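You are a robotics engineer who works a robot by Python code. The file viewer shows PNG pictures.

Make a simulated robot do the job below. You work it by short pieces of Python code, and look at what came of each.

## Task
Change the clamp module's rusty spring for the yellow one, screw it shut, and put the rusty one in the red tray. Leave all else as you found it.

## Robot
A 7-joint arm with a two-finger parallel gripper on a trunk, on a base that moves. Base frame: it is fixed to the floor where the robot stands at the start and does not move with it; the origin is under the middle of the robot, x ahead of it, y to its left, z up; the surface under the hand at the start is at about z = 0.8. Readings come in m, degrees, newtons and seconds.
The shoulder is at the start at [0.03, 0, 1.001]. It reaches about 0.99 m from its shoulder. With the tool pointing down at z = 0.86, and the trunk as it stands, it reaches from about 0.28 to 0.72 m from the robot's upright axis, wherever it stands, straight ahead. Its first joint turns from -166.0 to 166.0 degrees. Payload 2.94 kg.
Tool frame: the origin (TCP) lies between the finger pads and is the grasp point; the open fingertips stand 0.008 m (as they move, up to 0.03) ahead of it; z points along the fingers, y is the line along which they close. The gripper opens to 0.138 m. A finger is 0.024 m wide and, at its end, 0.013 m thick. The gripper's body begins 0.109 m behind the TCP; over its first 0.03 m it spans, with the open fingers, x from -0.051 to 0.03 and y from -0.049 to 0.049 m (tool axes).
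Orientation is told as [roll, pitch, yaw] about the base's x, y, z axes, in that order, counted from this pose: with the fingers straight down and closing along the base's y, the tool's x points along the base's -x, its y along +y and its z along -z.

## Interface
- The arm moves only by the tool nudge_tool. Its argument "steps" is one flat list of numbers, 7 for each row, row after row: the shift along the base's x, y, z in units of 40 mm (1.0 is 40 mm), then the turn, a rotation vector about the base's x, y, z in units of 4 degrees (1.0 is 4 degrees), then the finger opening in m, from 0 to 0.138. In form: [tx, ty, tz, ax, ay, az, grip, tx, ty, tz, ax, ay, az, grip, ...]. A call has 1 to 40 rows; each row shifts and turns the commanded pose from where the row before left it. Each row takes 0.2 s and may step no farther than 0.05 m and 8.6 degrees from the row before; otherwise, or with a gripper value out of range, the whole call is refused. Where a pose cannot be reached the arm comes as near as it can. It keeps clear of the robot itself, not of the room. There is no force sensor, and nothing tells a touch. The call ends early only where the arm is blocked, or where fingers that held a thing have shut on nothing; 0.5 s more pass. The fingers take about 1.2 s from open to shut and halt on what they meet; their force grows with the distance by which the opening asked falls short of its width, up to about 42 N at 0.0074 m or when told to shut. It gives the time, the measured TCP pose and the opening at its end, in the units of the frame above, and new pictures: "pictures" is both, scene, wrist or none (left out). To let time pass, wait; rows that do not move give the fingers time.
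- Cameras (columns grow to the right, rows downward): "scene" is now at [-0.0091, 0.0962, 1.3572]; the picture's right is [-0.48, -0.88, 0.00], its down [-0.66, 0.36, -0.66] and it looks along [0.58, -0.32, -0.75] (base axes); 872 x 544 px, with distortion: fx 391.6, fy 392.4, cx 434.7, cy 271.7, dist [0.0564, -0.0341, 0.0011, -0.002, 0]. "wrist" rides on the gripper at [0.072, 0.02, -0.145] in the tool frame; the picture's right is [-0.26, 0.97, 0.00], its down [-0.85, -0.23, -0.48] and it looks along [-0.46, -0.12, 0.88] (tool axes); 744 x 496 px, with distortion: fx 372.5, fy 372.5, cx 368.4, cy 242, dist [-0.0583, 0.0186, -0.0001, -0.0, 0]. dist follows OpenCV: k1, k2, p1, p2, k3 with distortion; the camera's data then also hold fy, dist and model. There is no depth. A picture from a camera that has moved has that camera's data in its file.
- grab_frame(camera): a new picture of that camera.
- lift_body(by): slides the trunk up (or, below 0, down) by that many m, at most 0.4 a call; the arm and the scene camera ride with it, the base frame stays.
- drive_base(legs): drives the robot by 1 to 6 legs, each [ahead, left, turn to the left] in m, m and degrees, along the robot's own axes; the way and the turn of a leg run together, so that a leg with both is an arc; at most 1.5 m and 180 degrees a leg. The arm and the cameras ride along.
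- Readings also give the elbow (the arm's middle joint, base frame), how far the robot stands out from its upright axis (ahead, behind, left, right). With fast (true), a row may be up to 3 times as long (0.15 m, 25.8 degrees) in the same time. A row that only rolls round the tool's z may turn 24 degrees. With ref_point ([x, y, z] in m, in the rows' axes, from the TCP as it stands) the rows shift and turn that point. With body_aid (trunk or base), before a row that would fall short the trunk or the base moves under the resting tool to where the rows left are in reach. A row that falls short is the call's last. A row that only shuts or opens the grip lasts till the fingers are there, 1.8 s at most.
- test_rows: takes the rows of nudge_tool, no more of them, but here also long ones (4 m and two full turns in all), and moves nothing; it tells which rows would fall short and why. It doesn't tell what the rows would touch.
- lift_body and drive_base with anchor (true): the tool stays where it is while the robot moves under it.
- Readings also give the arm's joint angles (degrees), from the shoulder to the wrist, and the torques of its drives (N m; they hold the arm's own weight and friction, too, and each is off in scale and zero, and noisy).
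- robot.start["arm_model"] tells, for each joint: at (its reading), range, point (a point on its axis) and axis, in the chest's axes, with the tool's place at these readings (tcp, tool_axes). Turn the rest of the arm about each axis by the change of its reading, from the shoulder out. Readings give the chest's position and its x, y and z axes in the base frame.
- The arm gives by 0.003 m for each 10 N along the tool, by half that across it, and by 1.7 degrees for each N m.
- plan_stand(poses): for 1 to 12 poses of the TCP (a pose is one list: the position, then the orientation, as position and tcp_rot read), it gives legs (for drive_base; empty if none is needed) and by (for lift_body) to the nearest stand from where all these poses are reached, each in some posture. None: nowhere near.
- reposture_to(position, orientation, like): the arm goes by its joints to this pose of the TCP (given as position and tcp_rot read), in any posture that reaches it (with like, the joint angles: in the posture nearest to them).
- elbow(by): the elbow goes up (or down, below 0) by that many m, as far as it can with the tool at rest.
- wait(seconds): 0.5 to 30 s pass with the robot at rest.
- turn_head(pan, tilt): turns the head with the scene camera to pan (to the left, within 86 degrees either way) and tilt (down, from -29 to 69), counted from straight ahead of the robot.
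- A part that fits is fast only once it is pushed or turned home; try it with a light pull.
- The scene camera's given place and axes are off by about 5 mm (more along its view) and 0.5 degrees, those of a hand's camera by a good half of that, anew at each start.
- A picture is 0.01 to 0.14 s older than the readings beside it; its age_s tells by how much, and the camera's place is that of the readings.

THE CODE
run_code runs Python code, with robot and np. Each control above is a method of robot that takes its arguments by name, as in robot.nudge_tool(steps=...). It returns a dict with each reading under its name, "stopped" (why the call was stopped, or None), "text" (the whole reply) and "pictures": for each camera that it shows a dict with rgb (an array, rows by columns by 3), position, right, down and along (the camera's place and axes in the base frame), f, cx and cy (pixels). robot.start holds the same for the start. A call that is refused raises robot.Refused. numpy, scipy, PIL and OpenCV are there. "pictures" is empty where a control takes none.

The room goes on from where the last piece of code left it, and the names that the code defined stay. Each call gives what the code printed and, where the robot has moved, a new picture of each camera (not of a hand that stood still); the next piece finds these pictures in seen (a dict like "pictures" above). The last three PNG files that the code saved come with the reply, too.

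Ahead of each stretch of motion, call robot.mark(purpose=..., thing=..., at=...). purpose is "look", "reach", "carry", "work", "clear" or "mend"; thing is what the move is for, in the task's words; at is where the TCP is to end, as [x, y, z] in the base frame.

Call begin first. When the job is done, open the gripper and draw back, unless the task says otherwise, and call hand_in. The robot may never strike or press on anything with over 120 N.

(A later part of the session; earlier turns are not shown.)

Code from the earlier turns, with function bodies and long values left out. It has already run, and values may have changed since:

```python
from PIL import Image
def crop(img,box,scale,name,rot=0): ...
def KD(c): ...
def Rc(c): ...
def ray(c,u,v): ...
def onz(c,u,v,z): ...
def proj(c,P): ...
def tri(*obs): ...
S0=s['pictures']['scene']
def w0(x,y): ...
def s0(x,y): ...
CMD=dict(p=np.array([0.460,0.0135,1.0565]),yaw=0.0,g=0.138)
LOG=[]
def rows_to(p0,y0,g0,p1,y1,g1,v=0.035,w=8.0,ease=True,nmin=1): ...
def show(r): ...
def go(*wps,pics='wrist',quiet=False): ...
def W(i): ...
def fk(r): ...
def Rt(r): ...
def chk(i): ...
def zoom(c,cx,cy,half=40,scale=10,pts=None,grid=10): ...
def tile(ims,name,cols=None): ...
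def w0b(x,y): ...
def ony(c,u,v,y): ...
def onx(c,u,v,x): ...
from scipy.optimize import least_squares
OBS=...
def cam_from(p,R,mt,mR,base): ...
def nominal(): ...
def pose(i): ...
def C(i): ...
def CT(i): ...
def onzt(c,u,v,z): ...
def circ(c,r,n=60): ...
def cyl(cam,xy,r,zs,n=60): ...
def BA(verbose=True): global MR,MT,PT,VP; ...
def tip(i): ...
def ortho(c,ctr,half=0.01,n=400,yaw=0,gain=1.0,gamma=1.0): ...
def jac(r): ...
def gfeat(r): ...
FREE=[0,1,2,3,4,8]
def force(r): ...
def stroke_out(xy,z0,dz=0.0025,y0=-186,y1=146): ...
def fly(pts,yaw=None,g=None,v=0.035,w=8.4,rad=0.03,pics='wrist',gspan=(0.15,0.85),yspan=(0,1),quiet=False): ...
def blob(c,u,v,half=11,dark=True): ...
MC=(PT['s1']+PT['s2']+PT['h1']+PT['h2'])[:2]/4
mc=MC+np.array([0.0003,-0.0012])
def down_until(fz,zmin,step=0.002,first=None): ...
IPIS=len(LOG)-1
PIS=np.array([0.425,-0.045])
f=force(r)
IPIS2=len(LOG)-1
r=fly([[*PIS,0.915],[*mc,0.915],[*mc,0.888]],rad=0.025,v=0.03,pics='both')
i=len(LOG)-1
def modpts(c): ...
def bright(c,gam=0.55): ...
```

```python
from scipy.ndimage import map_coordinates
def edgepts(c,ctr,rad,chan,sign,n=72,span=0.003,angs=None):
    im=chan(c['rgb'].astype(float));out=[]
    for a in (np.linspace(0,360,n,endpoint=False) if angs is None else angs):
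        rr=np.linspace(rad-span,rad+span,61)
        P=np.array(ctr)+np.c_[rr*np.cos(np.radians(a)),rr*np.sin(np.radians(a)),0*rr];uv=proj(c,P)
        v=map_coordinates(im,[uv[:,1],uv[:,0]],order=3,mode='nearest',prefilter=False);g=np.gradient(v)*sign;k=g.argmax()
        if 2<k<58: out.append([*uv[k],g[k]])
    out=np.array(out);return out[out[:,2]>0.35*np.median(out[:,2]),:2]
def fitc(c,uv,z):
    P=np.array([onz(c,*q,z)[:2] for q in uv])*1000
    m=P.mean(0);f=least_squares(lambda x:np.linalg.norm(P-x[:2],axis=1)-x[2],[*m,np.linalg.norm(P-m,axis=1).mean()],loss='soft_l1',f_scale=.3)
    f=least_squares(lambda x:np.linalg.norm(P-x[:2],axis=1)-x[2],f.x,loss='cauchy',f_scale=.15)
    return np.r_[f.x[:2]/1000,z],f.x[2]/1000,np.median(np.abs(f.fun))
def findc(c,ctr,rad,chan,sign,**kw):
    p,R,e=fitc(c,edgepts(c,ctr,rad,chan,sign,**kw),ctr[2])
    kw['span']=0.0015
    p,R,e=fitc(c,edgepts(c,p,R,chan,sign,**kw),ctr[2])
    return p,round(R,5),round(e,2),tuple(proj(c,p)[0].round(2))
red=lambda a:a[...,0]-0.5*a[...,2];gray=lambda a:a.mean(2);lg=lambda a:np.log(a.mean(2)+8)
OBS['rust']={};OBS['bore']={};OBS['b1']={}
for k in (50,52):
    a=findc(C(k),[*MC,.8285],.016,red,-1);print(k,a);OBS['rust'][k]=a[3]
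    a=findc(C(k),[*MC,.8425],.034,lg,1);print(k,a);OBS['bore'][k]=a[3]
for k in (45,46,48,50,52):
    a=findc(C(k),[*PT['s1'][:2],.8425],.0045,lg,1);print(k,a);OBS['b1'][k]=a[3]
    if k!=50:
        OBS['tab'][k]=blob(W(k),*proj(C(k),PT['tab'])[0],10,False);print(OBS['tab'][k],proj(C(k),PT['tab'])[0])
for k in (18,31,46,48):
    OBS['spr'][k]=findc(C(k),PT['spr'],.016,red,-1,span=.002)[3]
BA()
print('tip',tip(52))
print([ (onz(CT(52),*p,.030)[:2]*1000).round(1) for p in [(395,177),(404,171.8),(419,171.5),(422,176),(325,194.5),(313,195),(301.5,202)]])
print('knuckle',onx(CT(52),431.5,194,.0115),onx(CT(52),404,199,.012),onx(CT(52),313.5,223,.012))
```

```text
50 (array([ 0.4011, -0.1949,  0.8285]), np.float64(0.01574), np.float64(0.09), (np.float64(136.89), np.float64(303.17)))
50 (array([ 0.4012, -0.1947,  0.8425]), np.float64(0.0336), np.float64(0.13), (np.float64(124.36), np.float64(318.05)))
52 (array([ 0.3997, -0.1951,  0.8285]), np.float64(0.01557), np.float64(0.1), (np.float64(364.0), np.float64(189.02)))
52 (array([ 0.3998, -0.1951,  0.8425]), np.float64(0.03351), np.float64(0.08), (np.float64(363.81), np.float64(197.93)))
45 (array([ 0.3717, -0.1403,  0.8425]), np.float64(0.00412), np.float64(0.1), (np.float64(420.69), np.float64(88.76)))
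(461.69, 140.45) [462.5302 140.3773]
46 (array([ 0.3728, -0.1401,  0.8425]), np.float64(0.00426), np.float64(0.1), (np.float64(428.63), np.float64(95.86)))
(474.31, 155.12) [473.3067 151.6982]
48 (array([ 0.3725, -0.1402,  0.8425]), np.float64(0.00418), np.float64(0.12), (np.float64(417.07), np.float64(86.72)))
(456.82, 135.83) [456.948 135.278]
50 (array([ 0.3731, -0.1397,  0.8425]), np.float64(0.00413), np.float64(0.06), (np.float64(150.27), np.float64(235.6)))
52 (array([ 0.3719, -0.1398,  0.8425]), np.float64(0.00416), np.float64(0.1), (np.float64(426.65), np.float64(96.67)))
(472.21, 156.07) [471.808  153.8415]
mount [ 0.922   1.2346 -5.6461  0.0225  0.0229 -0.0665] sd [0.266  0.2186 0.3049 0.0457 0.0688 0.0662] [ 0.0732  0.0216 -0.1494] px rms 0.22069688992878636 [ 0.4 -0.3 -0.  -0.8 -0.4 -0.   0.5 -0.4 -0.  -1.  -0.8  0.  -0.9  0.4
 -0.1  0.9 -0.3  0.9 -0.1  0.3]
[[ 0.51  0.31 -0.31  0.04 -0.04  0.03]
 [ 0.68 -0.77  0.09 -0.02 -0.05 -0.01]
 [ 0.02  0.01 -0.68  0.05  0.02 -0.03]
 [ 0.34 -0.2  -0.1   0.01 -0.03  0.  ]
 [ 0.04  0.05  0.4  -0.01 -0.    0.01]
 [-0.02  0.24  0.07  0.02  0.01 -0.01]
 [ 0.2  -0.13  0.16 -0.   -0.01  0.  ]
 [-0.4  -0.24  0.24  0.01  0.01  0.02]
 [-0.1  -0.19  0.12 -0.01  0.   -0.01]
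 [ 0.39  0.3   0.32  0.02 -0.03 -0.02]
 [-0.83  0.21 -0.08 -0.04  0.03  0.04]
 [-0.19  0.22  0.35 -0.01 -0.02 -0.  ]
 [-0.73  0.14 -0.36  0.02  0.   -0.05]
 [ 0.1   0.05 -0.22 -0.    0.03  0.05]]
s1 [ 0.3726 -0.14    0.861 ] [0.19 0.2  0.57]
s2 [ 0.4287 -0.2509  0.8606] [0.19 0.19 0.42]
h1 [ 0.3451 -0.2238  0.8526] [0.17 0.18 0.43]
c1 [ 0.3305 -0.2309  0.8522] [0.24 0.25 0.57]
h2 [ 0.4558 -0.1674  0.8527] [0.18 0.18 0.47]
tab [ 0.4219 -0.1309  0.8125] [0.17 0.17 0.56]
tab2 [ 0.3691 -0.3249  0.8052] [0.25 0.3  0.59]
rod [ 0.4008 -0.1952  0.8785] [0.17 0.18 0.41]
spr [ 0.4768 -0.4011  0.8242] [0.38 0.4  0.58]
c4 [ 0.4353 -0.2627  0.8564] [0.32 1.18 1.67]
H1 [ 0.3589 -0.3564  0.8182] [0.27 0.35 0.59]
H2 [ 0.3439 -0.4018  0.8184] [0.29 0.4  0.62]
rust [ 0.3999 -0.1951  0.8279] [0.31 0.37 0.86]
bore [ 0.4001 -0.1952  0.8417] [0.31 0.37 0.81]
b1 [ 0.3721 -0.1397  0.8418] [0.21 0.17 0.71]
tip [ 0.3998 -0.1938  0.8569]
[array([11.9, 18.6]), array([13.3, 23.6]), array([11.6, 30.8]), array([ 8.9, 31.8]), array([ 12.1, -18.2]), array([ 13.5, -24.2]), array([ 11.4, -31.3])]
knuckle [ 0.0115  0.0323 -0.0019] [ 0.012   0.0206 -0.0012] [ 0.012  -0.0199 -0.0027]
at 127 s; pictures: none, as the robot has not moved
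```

```python
def rel(i,what='bore'):
    c=C(i);o={}
    a=findc(c,PT['bore'],.0336,lg,1,angs=np.r_[np.arange(115,195,3),np.arange(-55,-5,3)]);o['bore']=a[0]
    b=findc(c,PT['b1'],.0042,lg,1,span=.002)
    d=(PT['b1']-b[0]+PT['bore']-a[0])/2
    print('corr',((PT['b1']-b[0])*1000).round(1),((PT['bore']-a[0])*1000).round(1),a[1:3],'tip-bore mm',((tip(i)+d-PT['bore'])*1000).round(1))
    return tip(i)+d
rel(52)
r=go(dict(d=[0,-0.0005,-0.006],g=0.040),dict(d=[0,-0.0005,-0.007],g=0.0345,gnow=True,n=2,ease=False));i=len(LOG)-1;print(force(r));t=rel(i)
def modpts(c): return np.vstack([cyl(c,PT['bore'],.0336,[.8417]),cyl(c,PT['rust'],.0157,[.828])])
zoom(bright(W(i)),365,205,(85,75),6,modpts(C(i))).save('a.png')
```

```text
corr [ 0.2 -0.1  0. ] [ 0.1 -0.1  0. ] (np.float64(0.03362), np.float64(0.06)) tip-bore mm [-0.2  1.3 15.3]
# 53 t 128.5 pos [0.4001, -0.1952, 0.8753] rot [0.0, 0.1, -17.8] g 0.0343 stop None
  cmd [ 0.4007 -0.1977  0.875 ] -18.0 j [17.5, 15.1, -11.8, 114.3, 3.9, 51.1, -13.5] tq [-0.26, -12.28, -1.26, -7.38, 0.0, -0.02, 0.01] chest [0.0, 0.0001, 1.0015]
[-0.2  0.   1.1]
corr [-0.7  0.   0. ] [-0.9  0.4  0. ] (np.float64(0.03382), np.float64(0.07)) tip-bore mm [-1.1  0.1  3.2]
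at 129 s; pictures: scene, wrist, a.png
```

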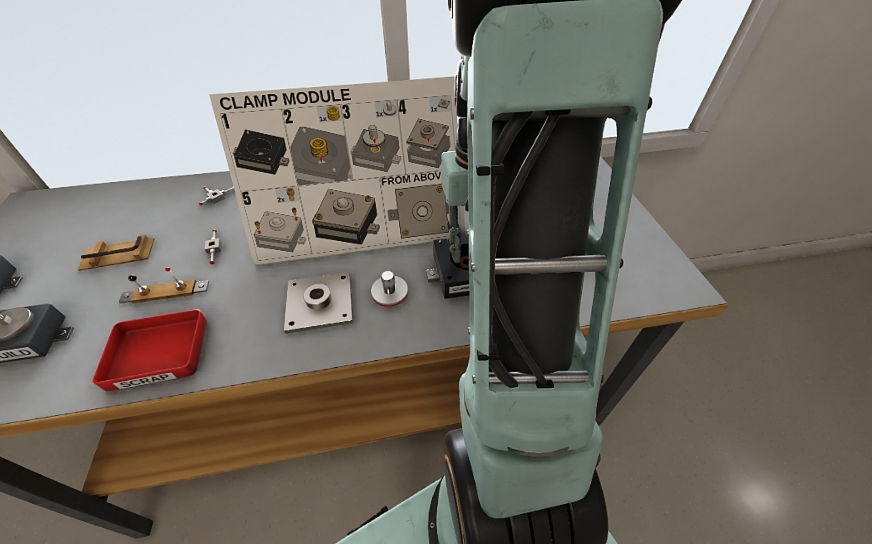

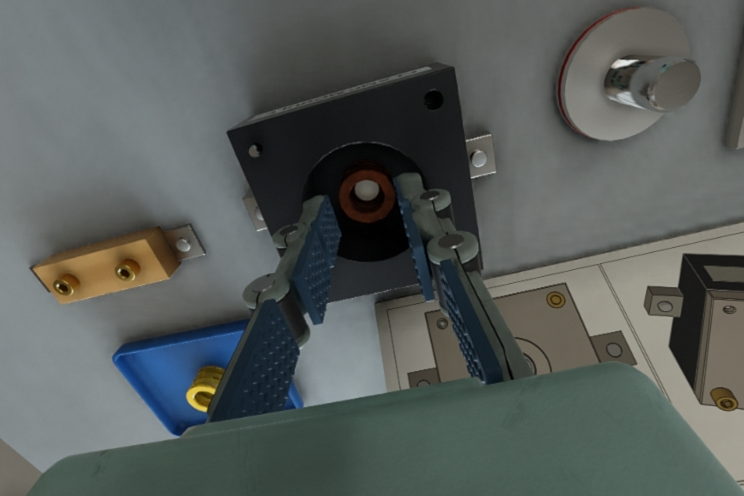

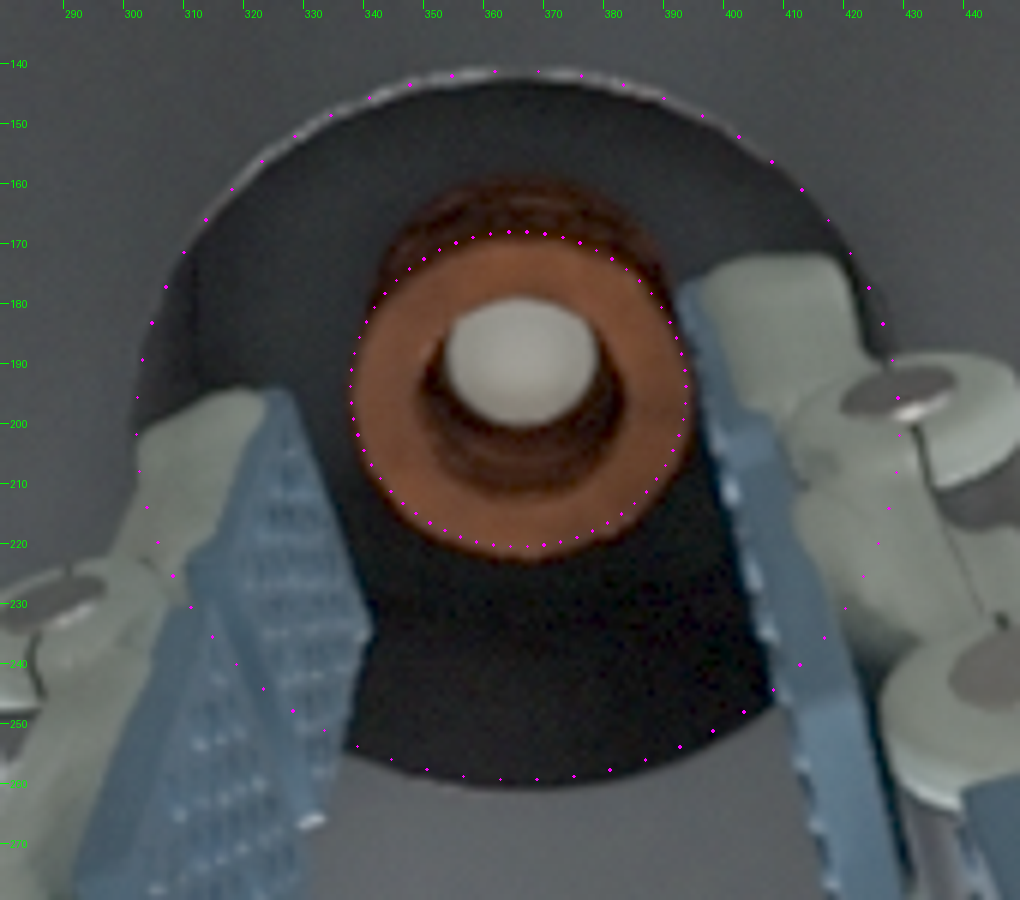

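```python
FREE.append(53)
r=go(dict(d=[0.0008,0,0],z=0.868,v=0.005,ease=False));f=force(r);print(f);t=rel(len(LOG)-1)
if f[2]>-3:
    r=go(dict(z=0.8555,v=0.005,ease=False));f=force(r);print(f);t=rel(len(LOG)-1)
if f[2]>-3:
    r=go(dict(z=0.8515,v=0.004,ease=False));f=force(r);print(f);t=rel(len(LOG)-1)
i=len(LOG)-1
zoom(bright(W(i)),365,215,(85,75),6,modpts(C(i))).save('a.png')
```

```text
# 54 t 129.2 pos [0.4014, -0.1974, 0.8675] rot [0.0, 0.1, -17.8] g 0.0343 stop None
  cmd [ 0.4015 -0.1977  0.868 ] -18.0 j [17.7, 16.0, -11.7, 114.3, 4.2, 50.2, -13.7] tq [-0.1, -12.53, -1.16, -7.28, 0.03, -0.05, -0.02] chest [0.0002, 0.0, 1.0015]
[-0.1  0.1  0.9]
corr [-0.3  0.5  0. ] [-0.5  0.7  0. ] (np.float64(0.03383), np.float64(0.06)) tip-bore mm [ 1.1 -0.9 -3.9]
# 55 t 130.1 pos [0.4003, -0.1963, 0.8551] rot [0.0, 0.1, -17.8] g 0.0343 stop None
  cmd [ 0.4015 -0.1977  0.8555] -18.0 j [17.8, 17.0, -11.5, 115.2, 4.5, 48.3, -14.0] tq [-0.07, -12.52, -1.22, -6.68, 0.04, -0.08, -0.02] chest [0.0001, 0.0001, 1.0015]
[-0.   0.1 -0.2]
corr [-0.   0.2  0. ] [-0.3  0.5  0. ] (np.float64(0.03382), np.float64(0.08)) tip-bore mm [  0.5  -0.5 -15.6]
# 56 t 130.7 pos [0.3997, -0.1957, 0.8526] rot [0.0, 0.1, -17.8] g 0.0335 stop None
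  cmd [ 0.4015 -0.1977  0.8515] -18.0 j [17.8, 17.3, -11.5, 115.6, 4.6, 47.7, -14.1] tq [-0.07, -11.26, -1.16, -6.29, 0.08, -0.1, -0.02] chest [-0.0001, 0.0001, 1.0016]
[ 0.1  0.1 -2.3]
corr [-0.4  0.3  0. ] [-0.5  0.5  0. ] (np.float64(0.03376), np.float64(0.1)) tip-bore mm [ -0.5  -0.1 -19.4]
at 131 s; pictures: scene, wrist, a.png
```

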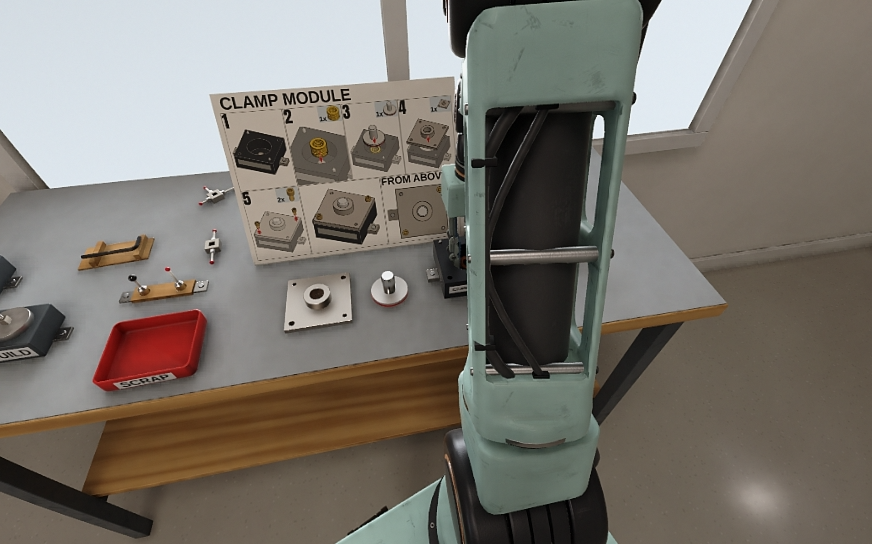

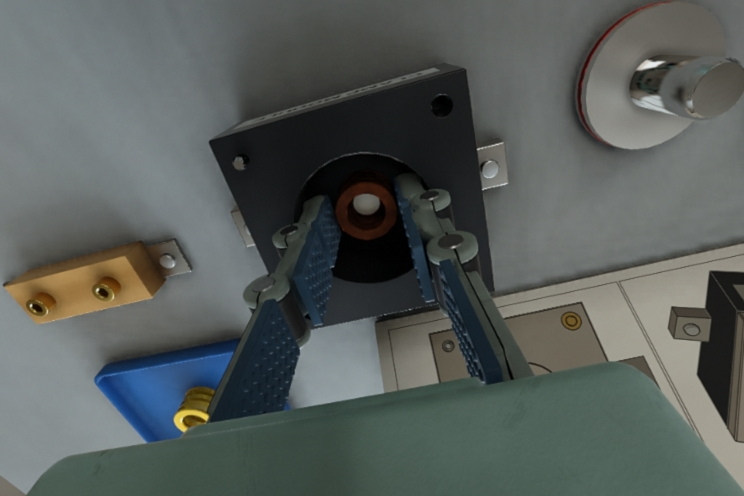

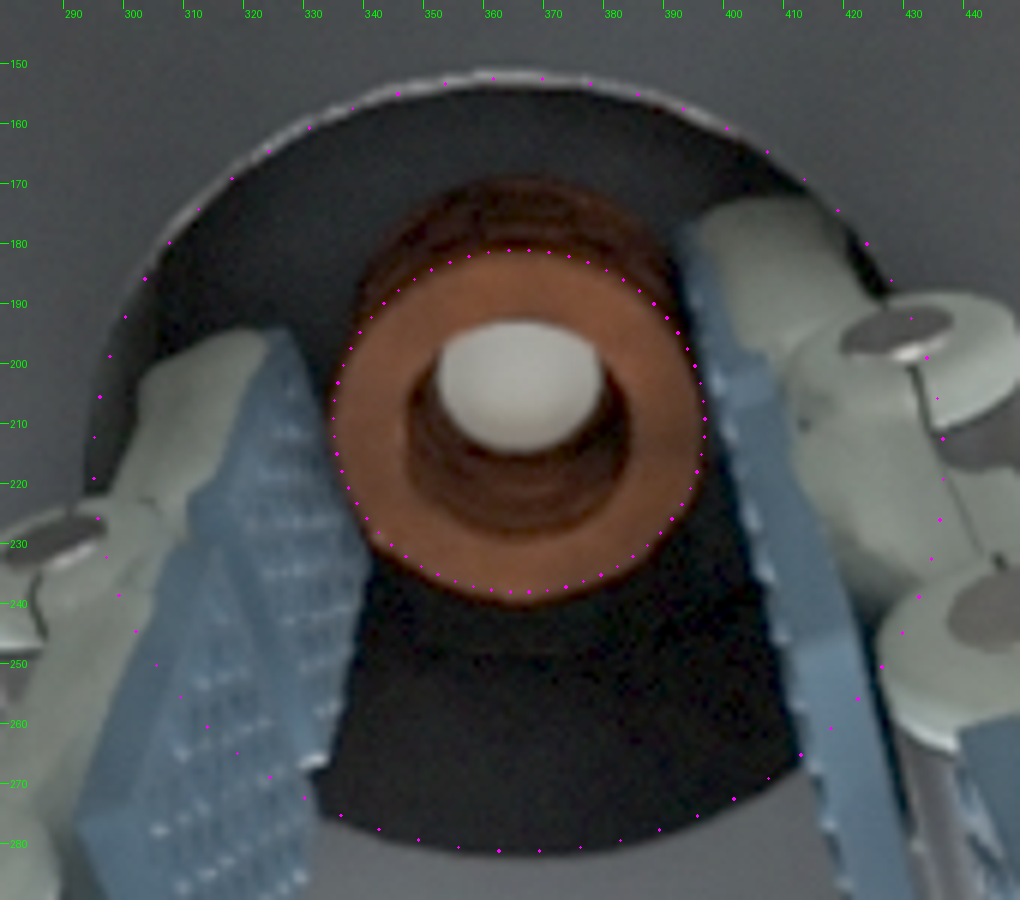

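```python
r=go(dict(g=0.0));print(force(r));IR=len(LOG)-1
tc=[tri((S0,*a),(C(0),*b)) for a,b in [((188,366),(632,12)),((198,310),(600,122))]];print(tc)
print([onz(C(0),*p,0.825) for p in [(632,12),(600,125),(728,134)]])
TR=np.array([0.482,0.317])
robot.mark(purpose='carry',thing='rusty spring, to the red tray',at=[*TR,0.848])
r=go(dict(z=0.915,v=0.015),pics='both');print(force(r));i=len(LOG)-1
zoom(bright(W(i)),365,190,(85,75),6).save('a.png')
```

```text
# 57 t 131.5 pos [0.4009, -0.1952, 0.8519] rot [0.0, 0.1, -17.8] g 0.0318 stop None
  cmd [ 0.4015 -0.1977  0.8515] -18.0 j [17.8, 17.3, -11.5, 115.6, 4.6, 47.6, -14.1] tq [-0.21, -12.3, -1.23, -6.59, 0.01, -0.03, 0.0] chest [0.0, 0.0001, 1.0015]
[-0.2  0.1 -0.3]
[(array([0.423 , 0.2771, 0.817 ]), [0.0019771065829377256, 0.0019771065829377638]), (array([0.5161, 0.2468, 0.8251]), [0.004004047523635539, 0.0040040475236355465])]
[array([0.4216, 0.2699, 0.825 ]), array([0.5173, 0.2425, 0.825 ]), array([0.5605, 0.3753, 0.825 ])]
# 58 t 133.1 pos [0.4, -0.1963, 0.9143] rot [0.0, 0.0, -17.8] g 0.0318 stop None
  cmd [ 0.4015 -0.1977  0.915 ] -18.0 j [17.1, 11.8, -12.0, 111.1, 2.9, 57.4, -12.6] tq [-0.22, -11.19, -1.1, -7.73, 0.09, -0.13, -0.03] chest [0.0, 0.0001, 1.0015]
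[ 0.3  0.1 -0.2]
at 133 s; pictures: scene, wrist, a.png
```

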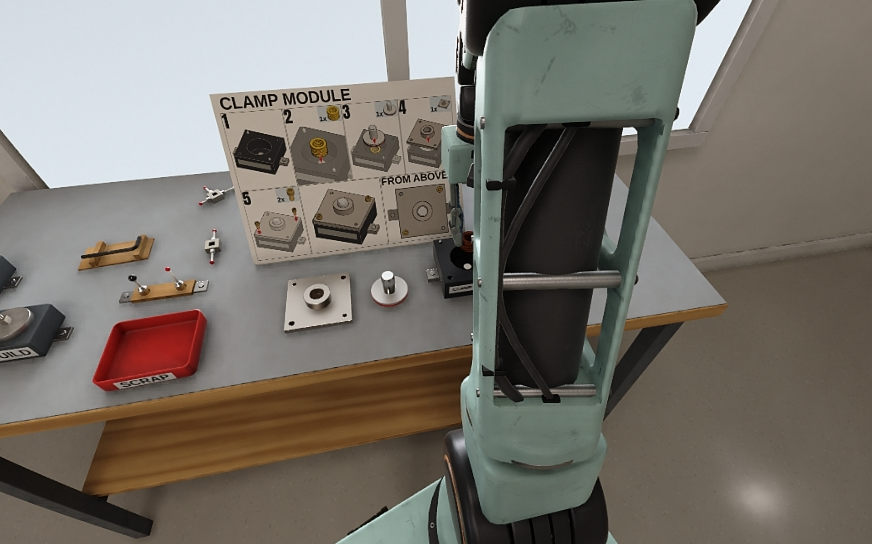

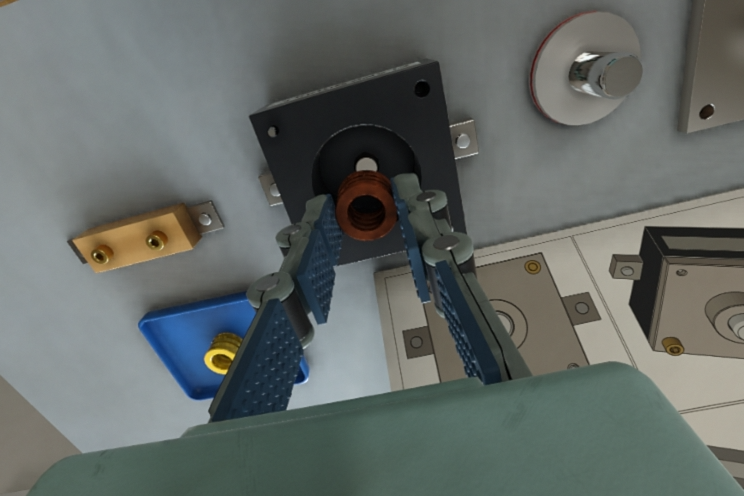

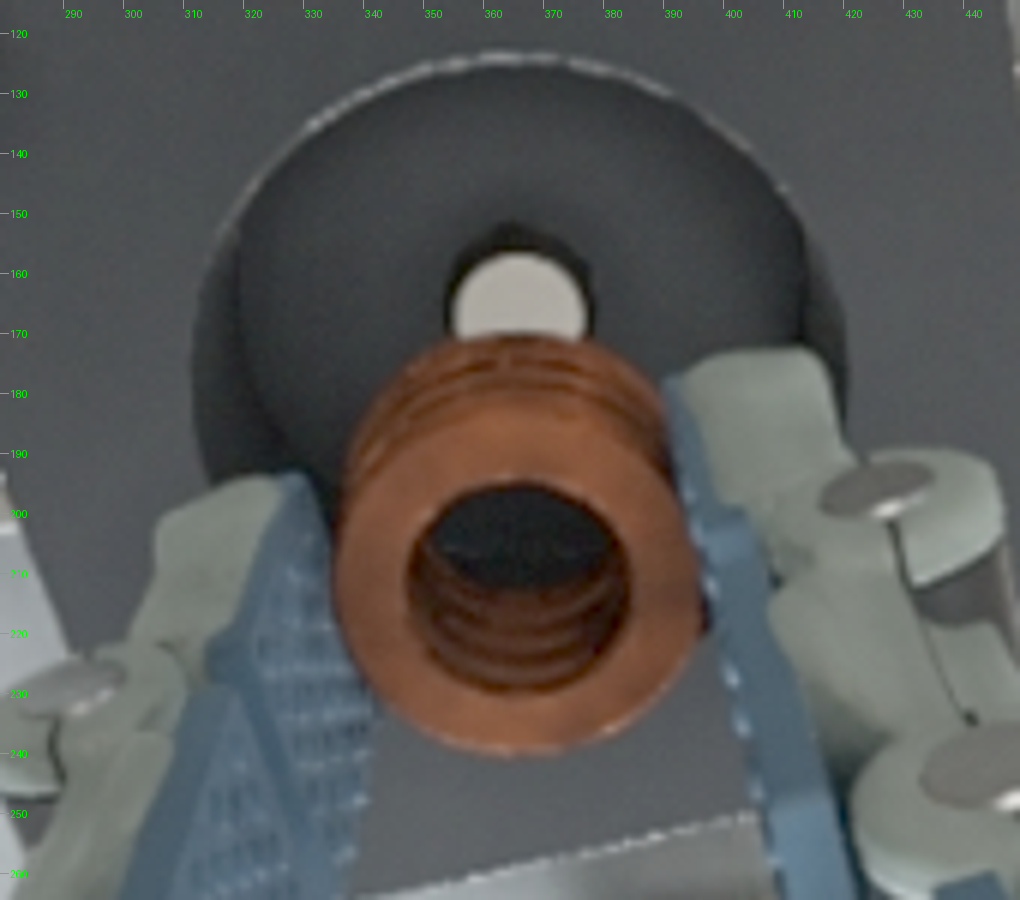

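```python
FREE.append(58)
r=fly([[0.42,-0.10,0.94],[*TR,0.93],[*TR,0.854]],v=0.04,rad=0.06);f=force(r);print(f,tip(r));FREE.append(len(LOG)-1)
r=down_until(-1.5,0.843,first=0.847)
```

```text
# 59 t 136.9 pos [0.4809, 0.3187, 0.853] rot [0.0, 0.1, -17.8] g 0.0318 stop None
  cmd [0.482 0.317 0.854] -18.0 j [-29.1, 35.3, 8.8, 85.9, -5.8, 59.3, 57.1] tq [-0.25, -17.9, -0.01, -8.21, 0.02, 0.06, -0.04] chest [0.0002, 0.0002, 1.0015]
[-0.3 -0.3  1.5] [0.4813 0.3182 0.8237]
60 0.847 [ 0.4 -0.2 -2. ] [0.4814 0.3179 0.8178]
at 137 s; pictures: scene, wrist
```

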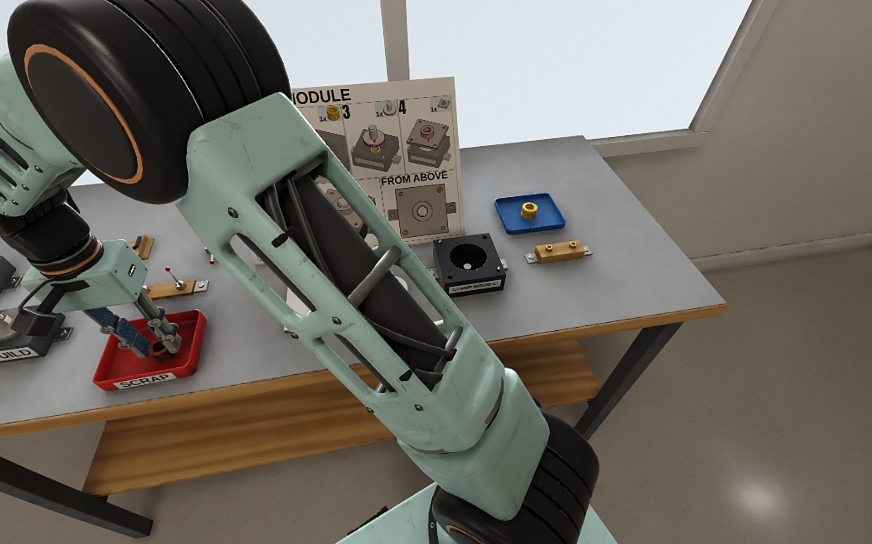

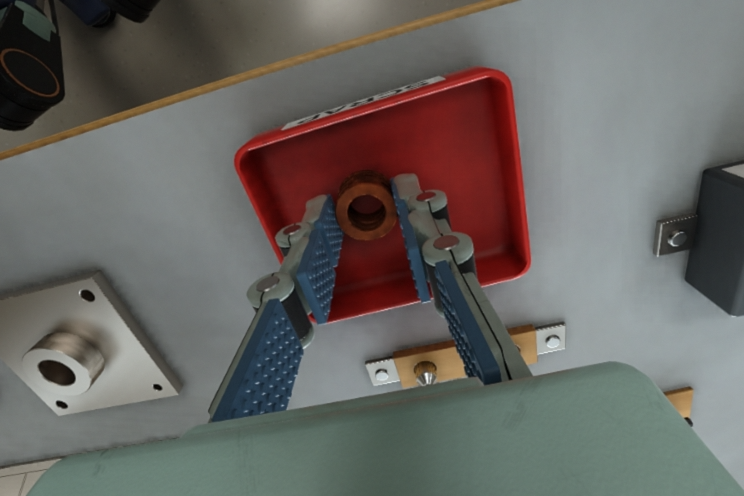

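```python
robot.mark(purpose='clear',thing='rusty spring',at=[*TR,0.89])
r=go(dict(g=0.048),pics=None,quiet=True)
YS=PT['spr'][:2]+[0.0008,-0.002]
robot.mark(purpose='reach',thing='yellow spring',at=[*YS,0.849])
r=fly([[*TR,0.93],[0.44,-0.20,0.94],[*YS,0.925],[*YS,0.872]],v=0.042,rad=0.06);print(tip(r));i=len(LOG)-1;FREE.append(i)
a=findc(C(i),PT['spr'],.016,red,-1);print(a,(a[0]-tip(r))*1000)
```

```text
# 62 t 142.8 pos [0.4769, -0.4013, 0.8696] rot [0.1, 0.2, -17.8] g 0.0482 stop None
  cmd [ 0.4776 -0.4031  0.872 ] -18.0 j [35.2, 42.2, -11.6, 71.2, 8.4, 67.6, -29.3] tq [-0.54, -20.03, -2.07, -7.95, -0.02, -0.12, -0.03] chest [0.0001, 0.0001, 1.0015]
[ 0.4762 -0.4017  0.8404]
(array([ 0.4771, -0.4017,  0.8242]), np.float64(0.01585), np.float64(0.11), (np.float64(366.52), np.float64(197.09))) [  0.9057   0.0043 -16.114 ]
at 143 s; pictures: scene, wrist
```

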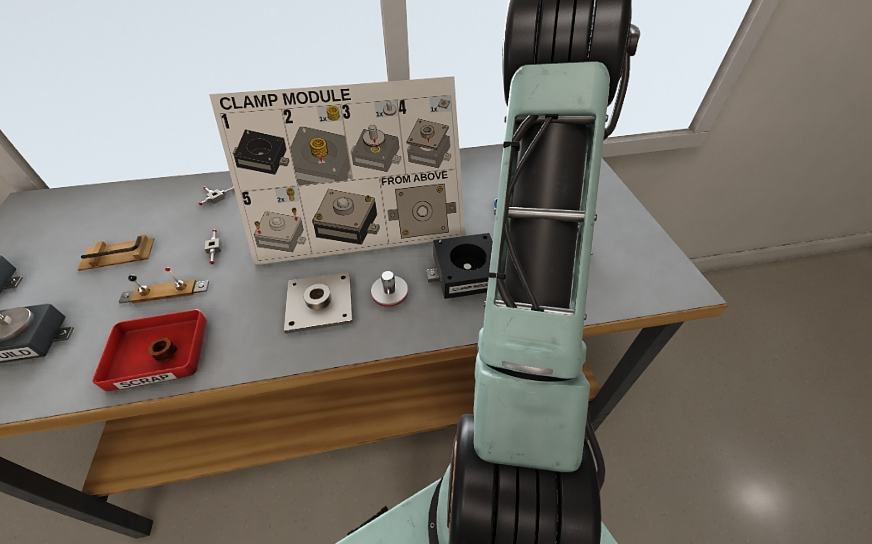

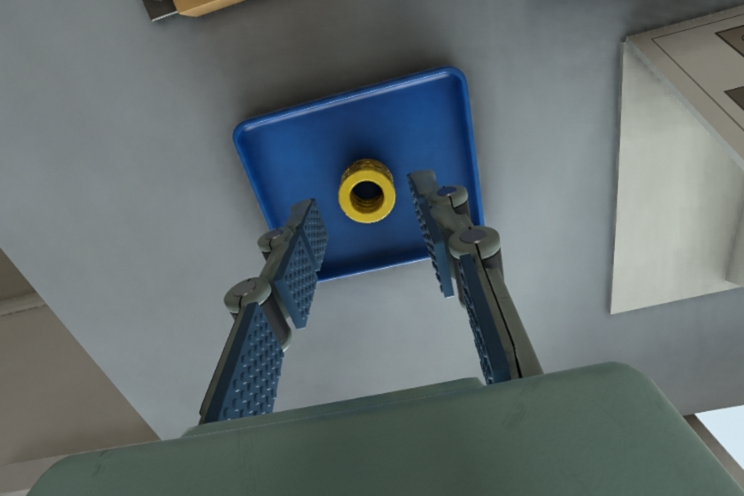

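```python
r=go(dict(d=[0.0005,0,0],z=0.8497,g=0.042,v=0.012),dict(g=0.0));i=len(LOG)-1;IY=i;print(force(r),tip(r))
a=findc(C(i),PT['spr'],.016,red,-1);print(a,(a[0]-tip(r))*1000)
tile([zoom(bright(W(k),.8),365,205,(60,55),6) for k in (IR,IY)],'a.png')
```

```text
# 63 t 144.3 pos [0.4771, -0.4017, 0.8494] rot [0.1, 0.1, -17.8] g 0.0322 stop None
  cmd [ 0.4781 -0.4031  0.8497] -18.0 j [35.3, 43.5, -11.3, 72.5, 8.6, 65.1, -29.4] tq [-0.15, -19.79, -2.1, -7.77, -0.03, -0.07, 0.02] chest [0.0, 0.0001, 1.0015]
[-0.3  0.  -0.1] [ 0.4769 -0.4017  0.8194]
(array([ 0.4771, -0.4016,  0.8242]), np.float64(0.01569), np.float64(0.1), (np.float64(365.73), np.float64(210.73))) [0.1168 0.1562 4.8063]
at 144 s; pictures: scene, wrist, a.png
```

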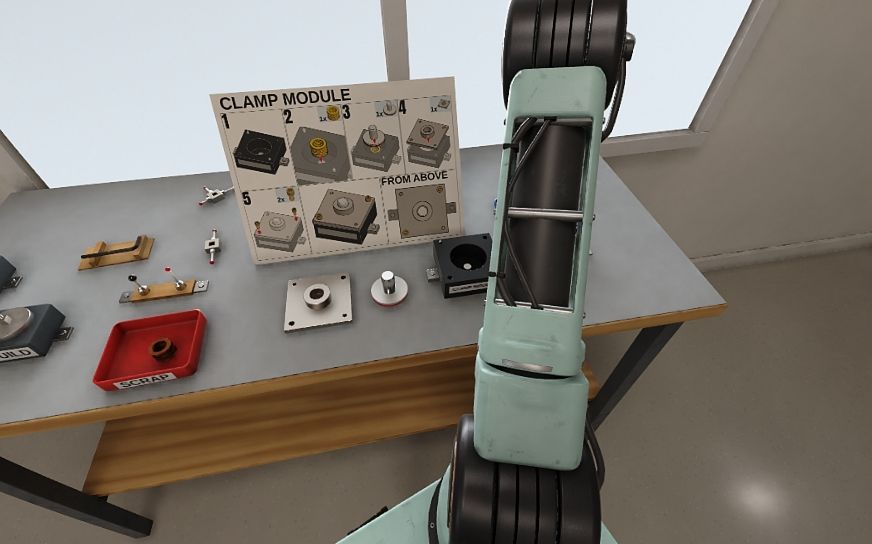

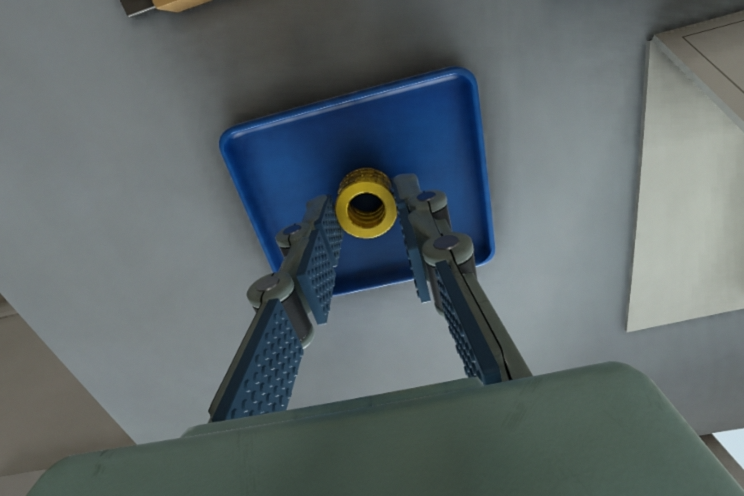

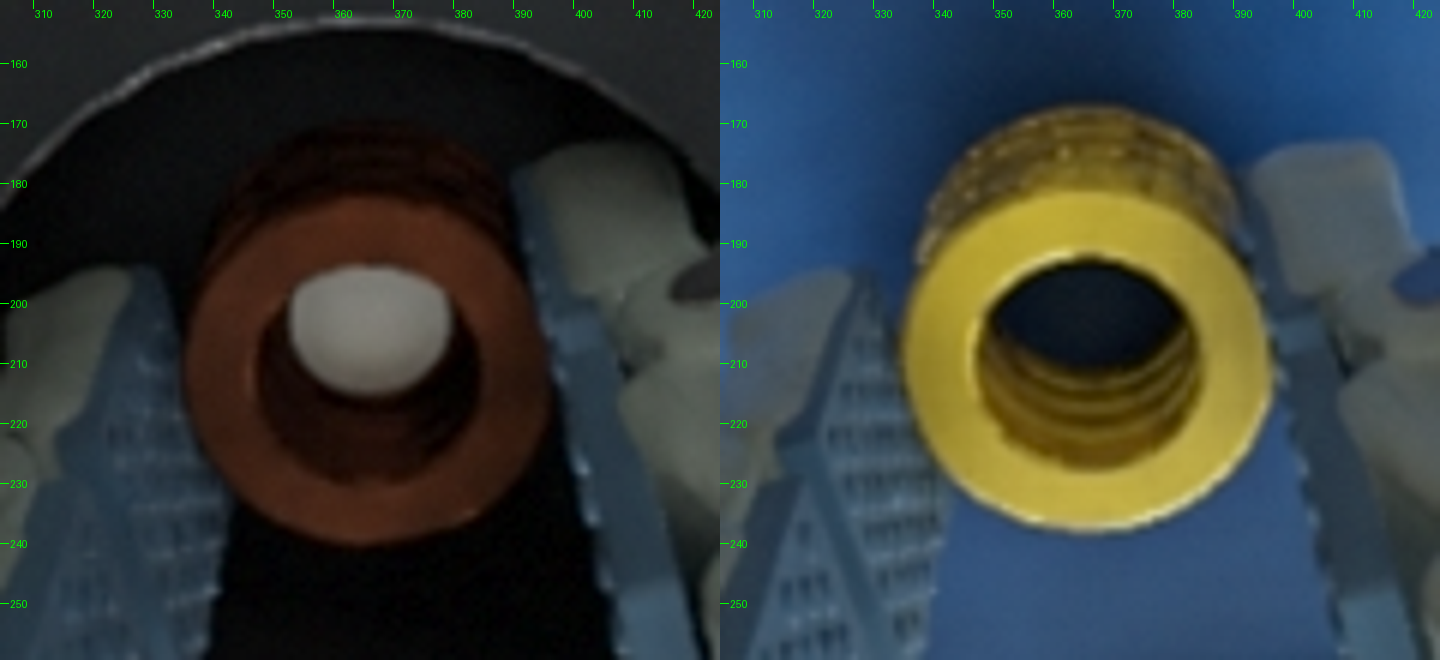

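```python
mc=np.array([0.4012,-0.1970])
robot.mark(purpose='carry',thing='yellow spring, into the clamp module',at=[*mc,0.855])
x,y=CMD['p'][:2]
r=fly([[x,y,0.925],[*mc,0.925],[*mc,0.893]],v=0.03,rad=0.035);i=len(LOG)-1;FREE.append(i);t=rel(i)
a=findc(CT(i),[0,0,.0252],.016,red,-1);print(a)
```

```text
# 64 t 147.4 pos [0.3995, -0.1953, 0.8944] rot [0.1, 0.1, -17.8] g 0.0322 stop None
  cmd [ 0.4012 -0.197   0.893 ] -18.0 j [19.2, 13.3, -9.8, 112.9, 2.9, 54.1, -12.7] tq [-0.03, -12.31, -1.28, -7.29, 0.04, -0.06, -0.03] chest [-0.0001, 0.0001, 1.0016]
corr [-0.7  0.5  0. ] [-1.1  0.6  0. ] (np.float64(0.03393), np.float64(0.07)) tip-bore mm [-1.2  0.4 22.7]
(array([-0.0001,  0.0002,  0.0252]), np.float64(0.01576), np.float64(0.15), (np.float64(365.85), np.float64(210.81)))
at 147 s; pictures: scene, wrist
```

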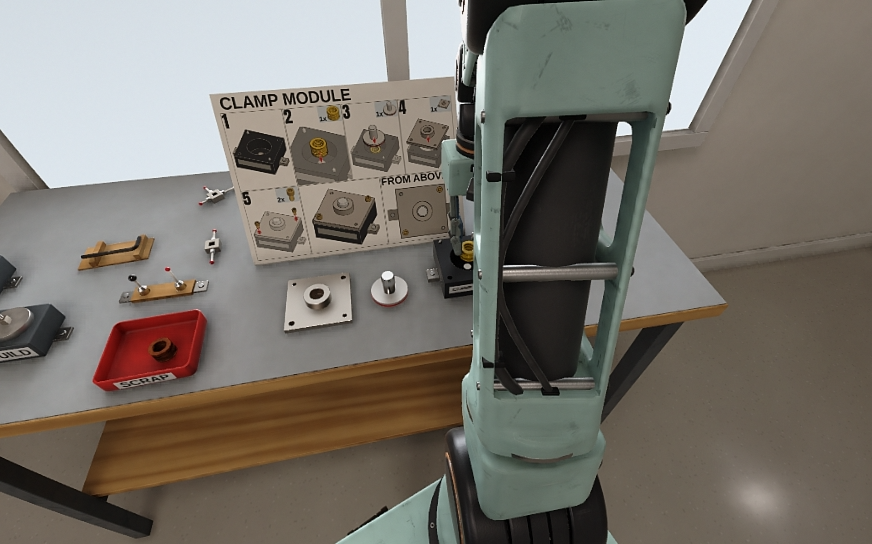

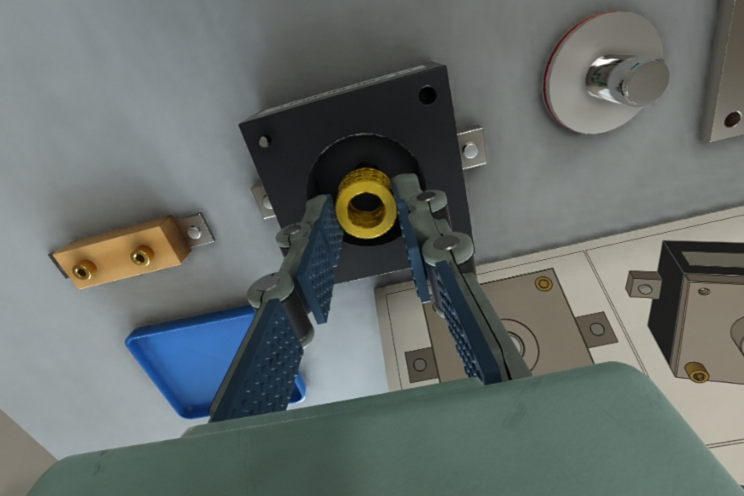

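```python
r=go(dict(d=[0.0005,-0.0003,0],z=0.862,v=0.008));f=force(r);print(f);t=rel(len(LOG)-1)
if f[2]>-2.5:
    r=down_until(-1.8,0.851,step=0.0015,first=0.8555);t=rel(len(LOG)-1)
i=len(LOG)-1
zoom(bright(W(i)),365,215,(85,75),6).save('a.png')
```

```text
# 65 t 148.8 pos [0.3992, -0.1939, 0.8619] rot [0.1, 0.1, -17.7] g 0.0322 stop None
  cmd [ 0.4017 -0.1973  0.862 ] -18.0 j [19.4, 16.2, -9.6, 115.0, 3.6, 49.2, -13.2] tq [-0.24, -12.29, -1.23, -6.8, 0.08, -0.15, -0.05] chest [0.0, 0.0001, 1.0015]
[ 0.2  0.1 -0.5]
corr [-0.4 -0.1  0. ] [-0.6  0.3  0. ] (np.float64(0.03386), np.float64(0.05)) tip-bore mm [-0.5  1.  -9.4]
66 0.8555 [-0.   0.2  0.8] [ 0.4007 -0.1952  0.8257]
67 0.854 [0.1 0.2 0. ] [ 0.4013 -0.1946  0.8244]
68 0.8525 [-0.7  0.1 -0.1] [ 0.4006 -0.1957  0.8238]
69 0.851 [ 0.6  0.1 -5.7] [ 0.4005 -0.1956  0.8238]
corr [-0.2  0.9  0. ] [-0.4  1.3  0. ] (np.float64(0.03382), np.float64(0.05)) tip-bore mm [  0.    0.6 -17.8]
at 151 s; pictures: scene, wrist, a.png
```

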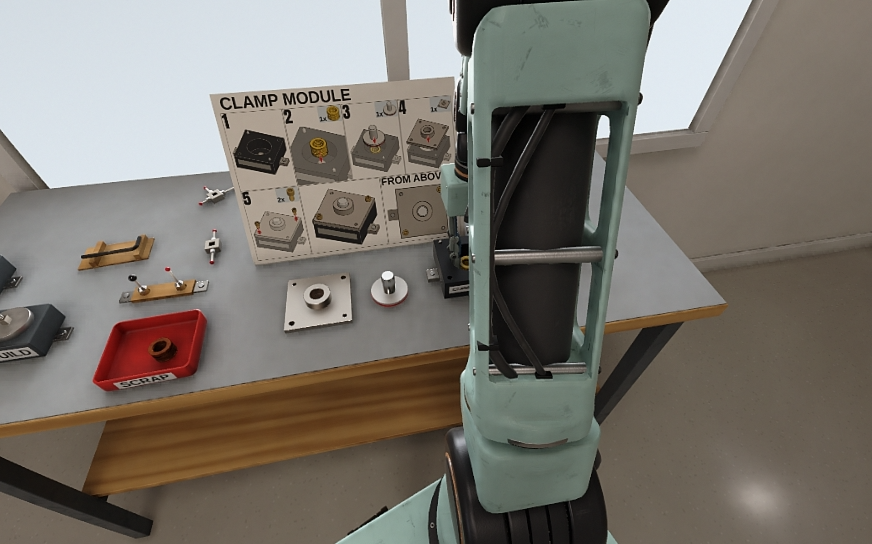

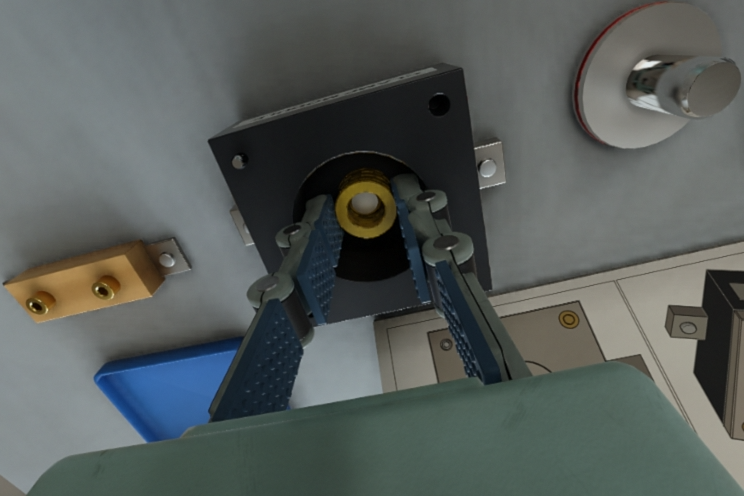

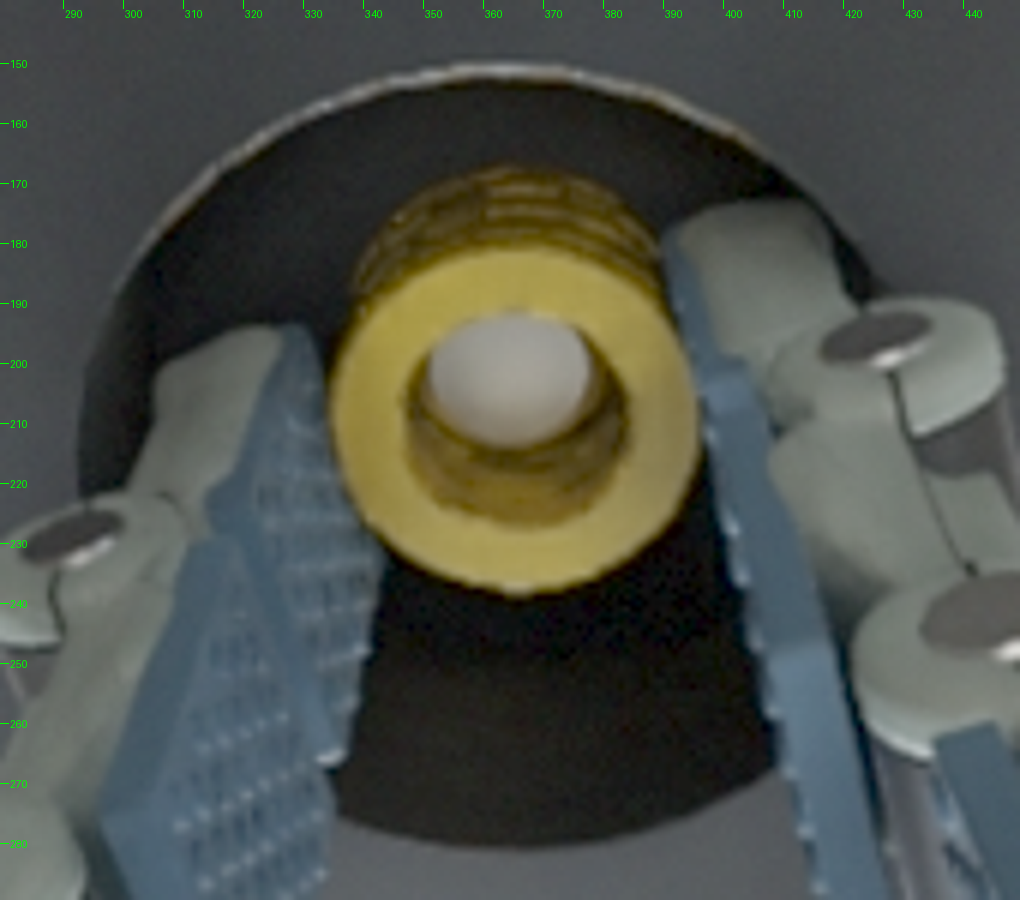

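```python
robot.mark(purpose='clear',thing='yellow spring',at=[*mc,0.90])
r=go(dict(d=[0,-0.0003,0],z=0.8532,g=0.0353),dict(g=0.0353));print(force(r))
if r['grip_width']>0.033:
    r=go(dict(z=0.862,v=0.005,ease=False),dict(z=0.895,v=0.018,ease=False));i=len(LOG)-1;print(force(r));rel(i)
    print(findc(C(i),[*PT['bore'][:2],.8286],.016,red,-1))
    zoom(bright(W(i)),365,195,(85,75),6).save('a.png')
    pr=np.array([0.4247,-0.0442,0.8485])
    tile([zoom(W(k),*proj(C(k),pr)[0],45,6,cyl(C(k),pr,.0105,[pr[2]],40)) for k in (52,58,i)],'b.png')
```

```text
# 70 t 151.2 pos [0.4, -0.1961, 0.8533] rot [0.1, 0.1, -17.8] g 0.0344 stop None
  cmd [ 0.4017 -0.1976  0.8532] -18.0 j [19.6, 17.2, -9.5, 115.4, 3.8, 47.8, -13.5] tq [-0.53, -12.56, -1.4, -6.61, -0.03, -0.1, 0.01] chest [0.0, 0.0001, 1.0015]
[-0.1 -0.2 -0.3]
# 71 t 152.4 pos [0.3995, -0.1951, 0.8935] rot [0.1, 0.1, -17.8] g 0.035 stop None
  cmd [ 0.4017 -0.1976  0.895 ] -18.0 j [19.2, 13.3, -9.9, 112.6, 2.9, 54.4, -12.7] tq [-0.5, -12.38, -1.12, -7.12, -0.07, 0.07, 0.04] chest [0.0001, 0.0001, 1.0015]
[-0.6  0.1  0.6]
corr [0.7 0.2 0. ] [0.5 0.4 0. ] (np.float64(0.03368), np.float64(0.06)) tip-bore mm [ 0.2 -0.3 23.2]
(array([ 0.3993, -0.1951,  0.8286]), np.float64(0.0159), np.float64(0.09), (np.float64(366.49), np.float64(182.6)))
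at 152 s; pictures: scene, wrist, a.png, b.png
```

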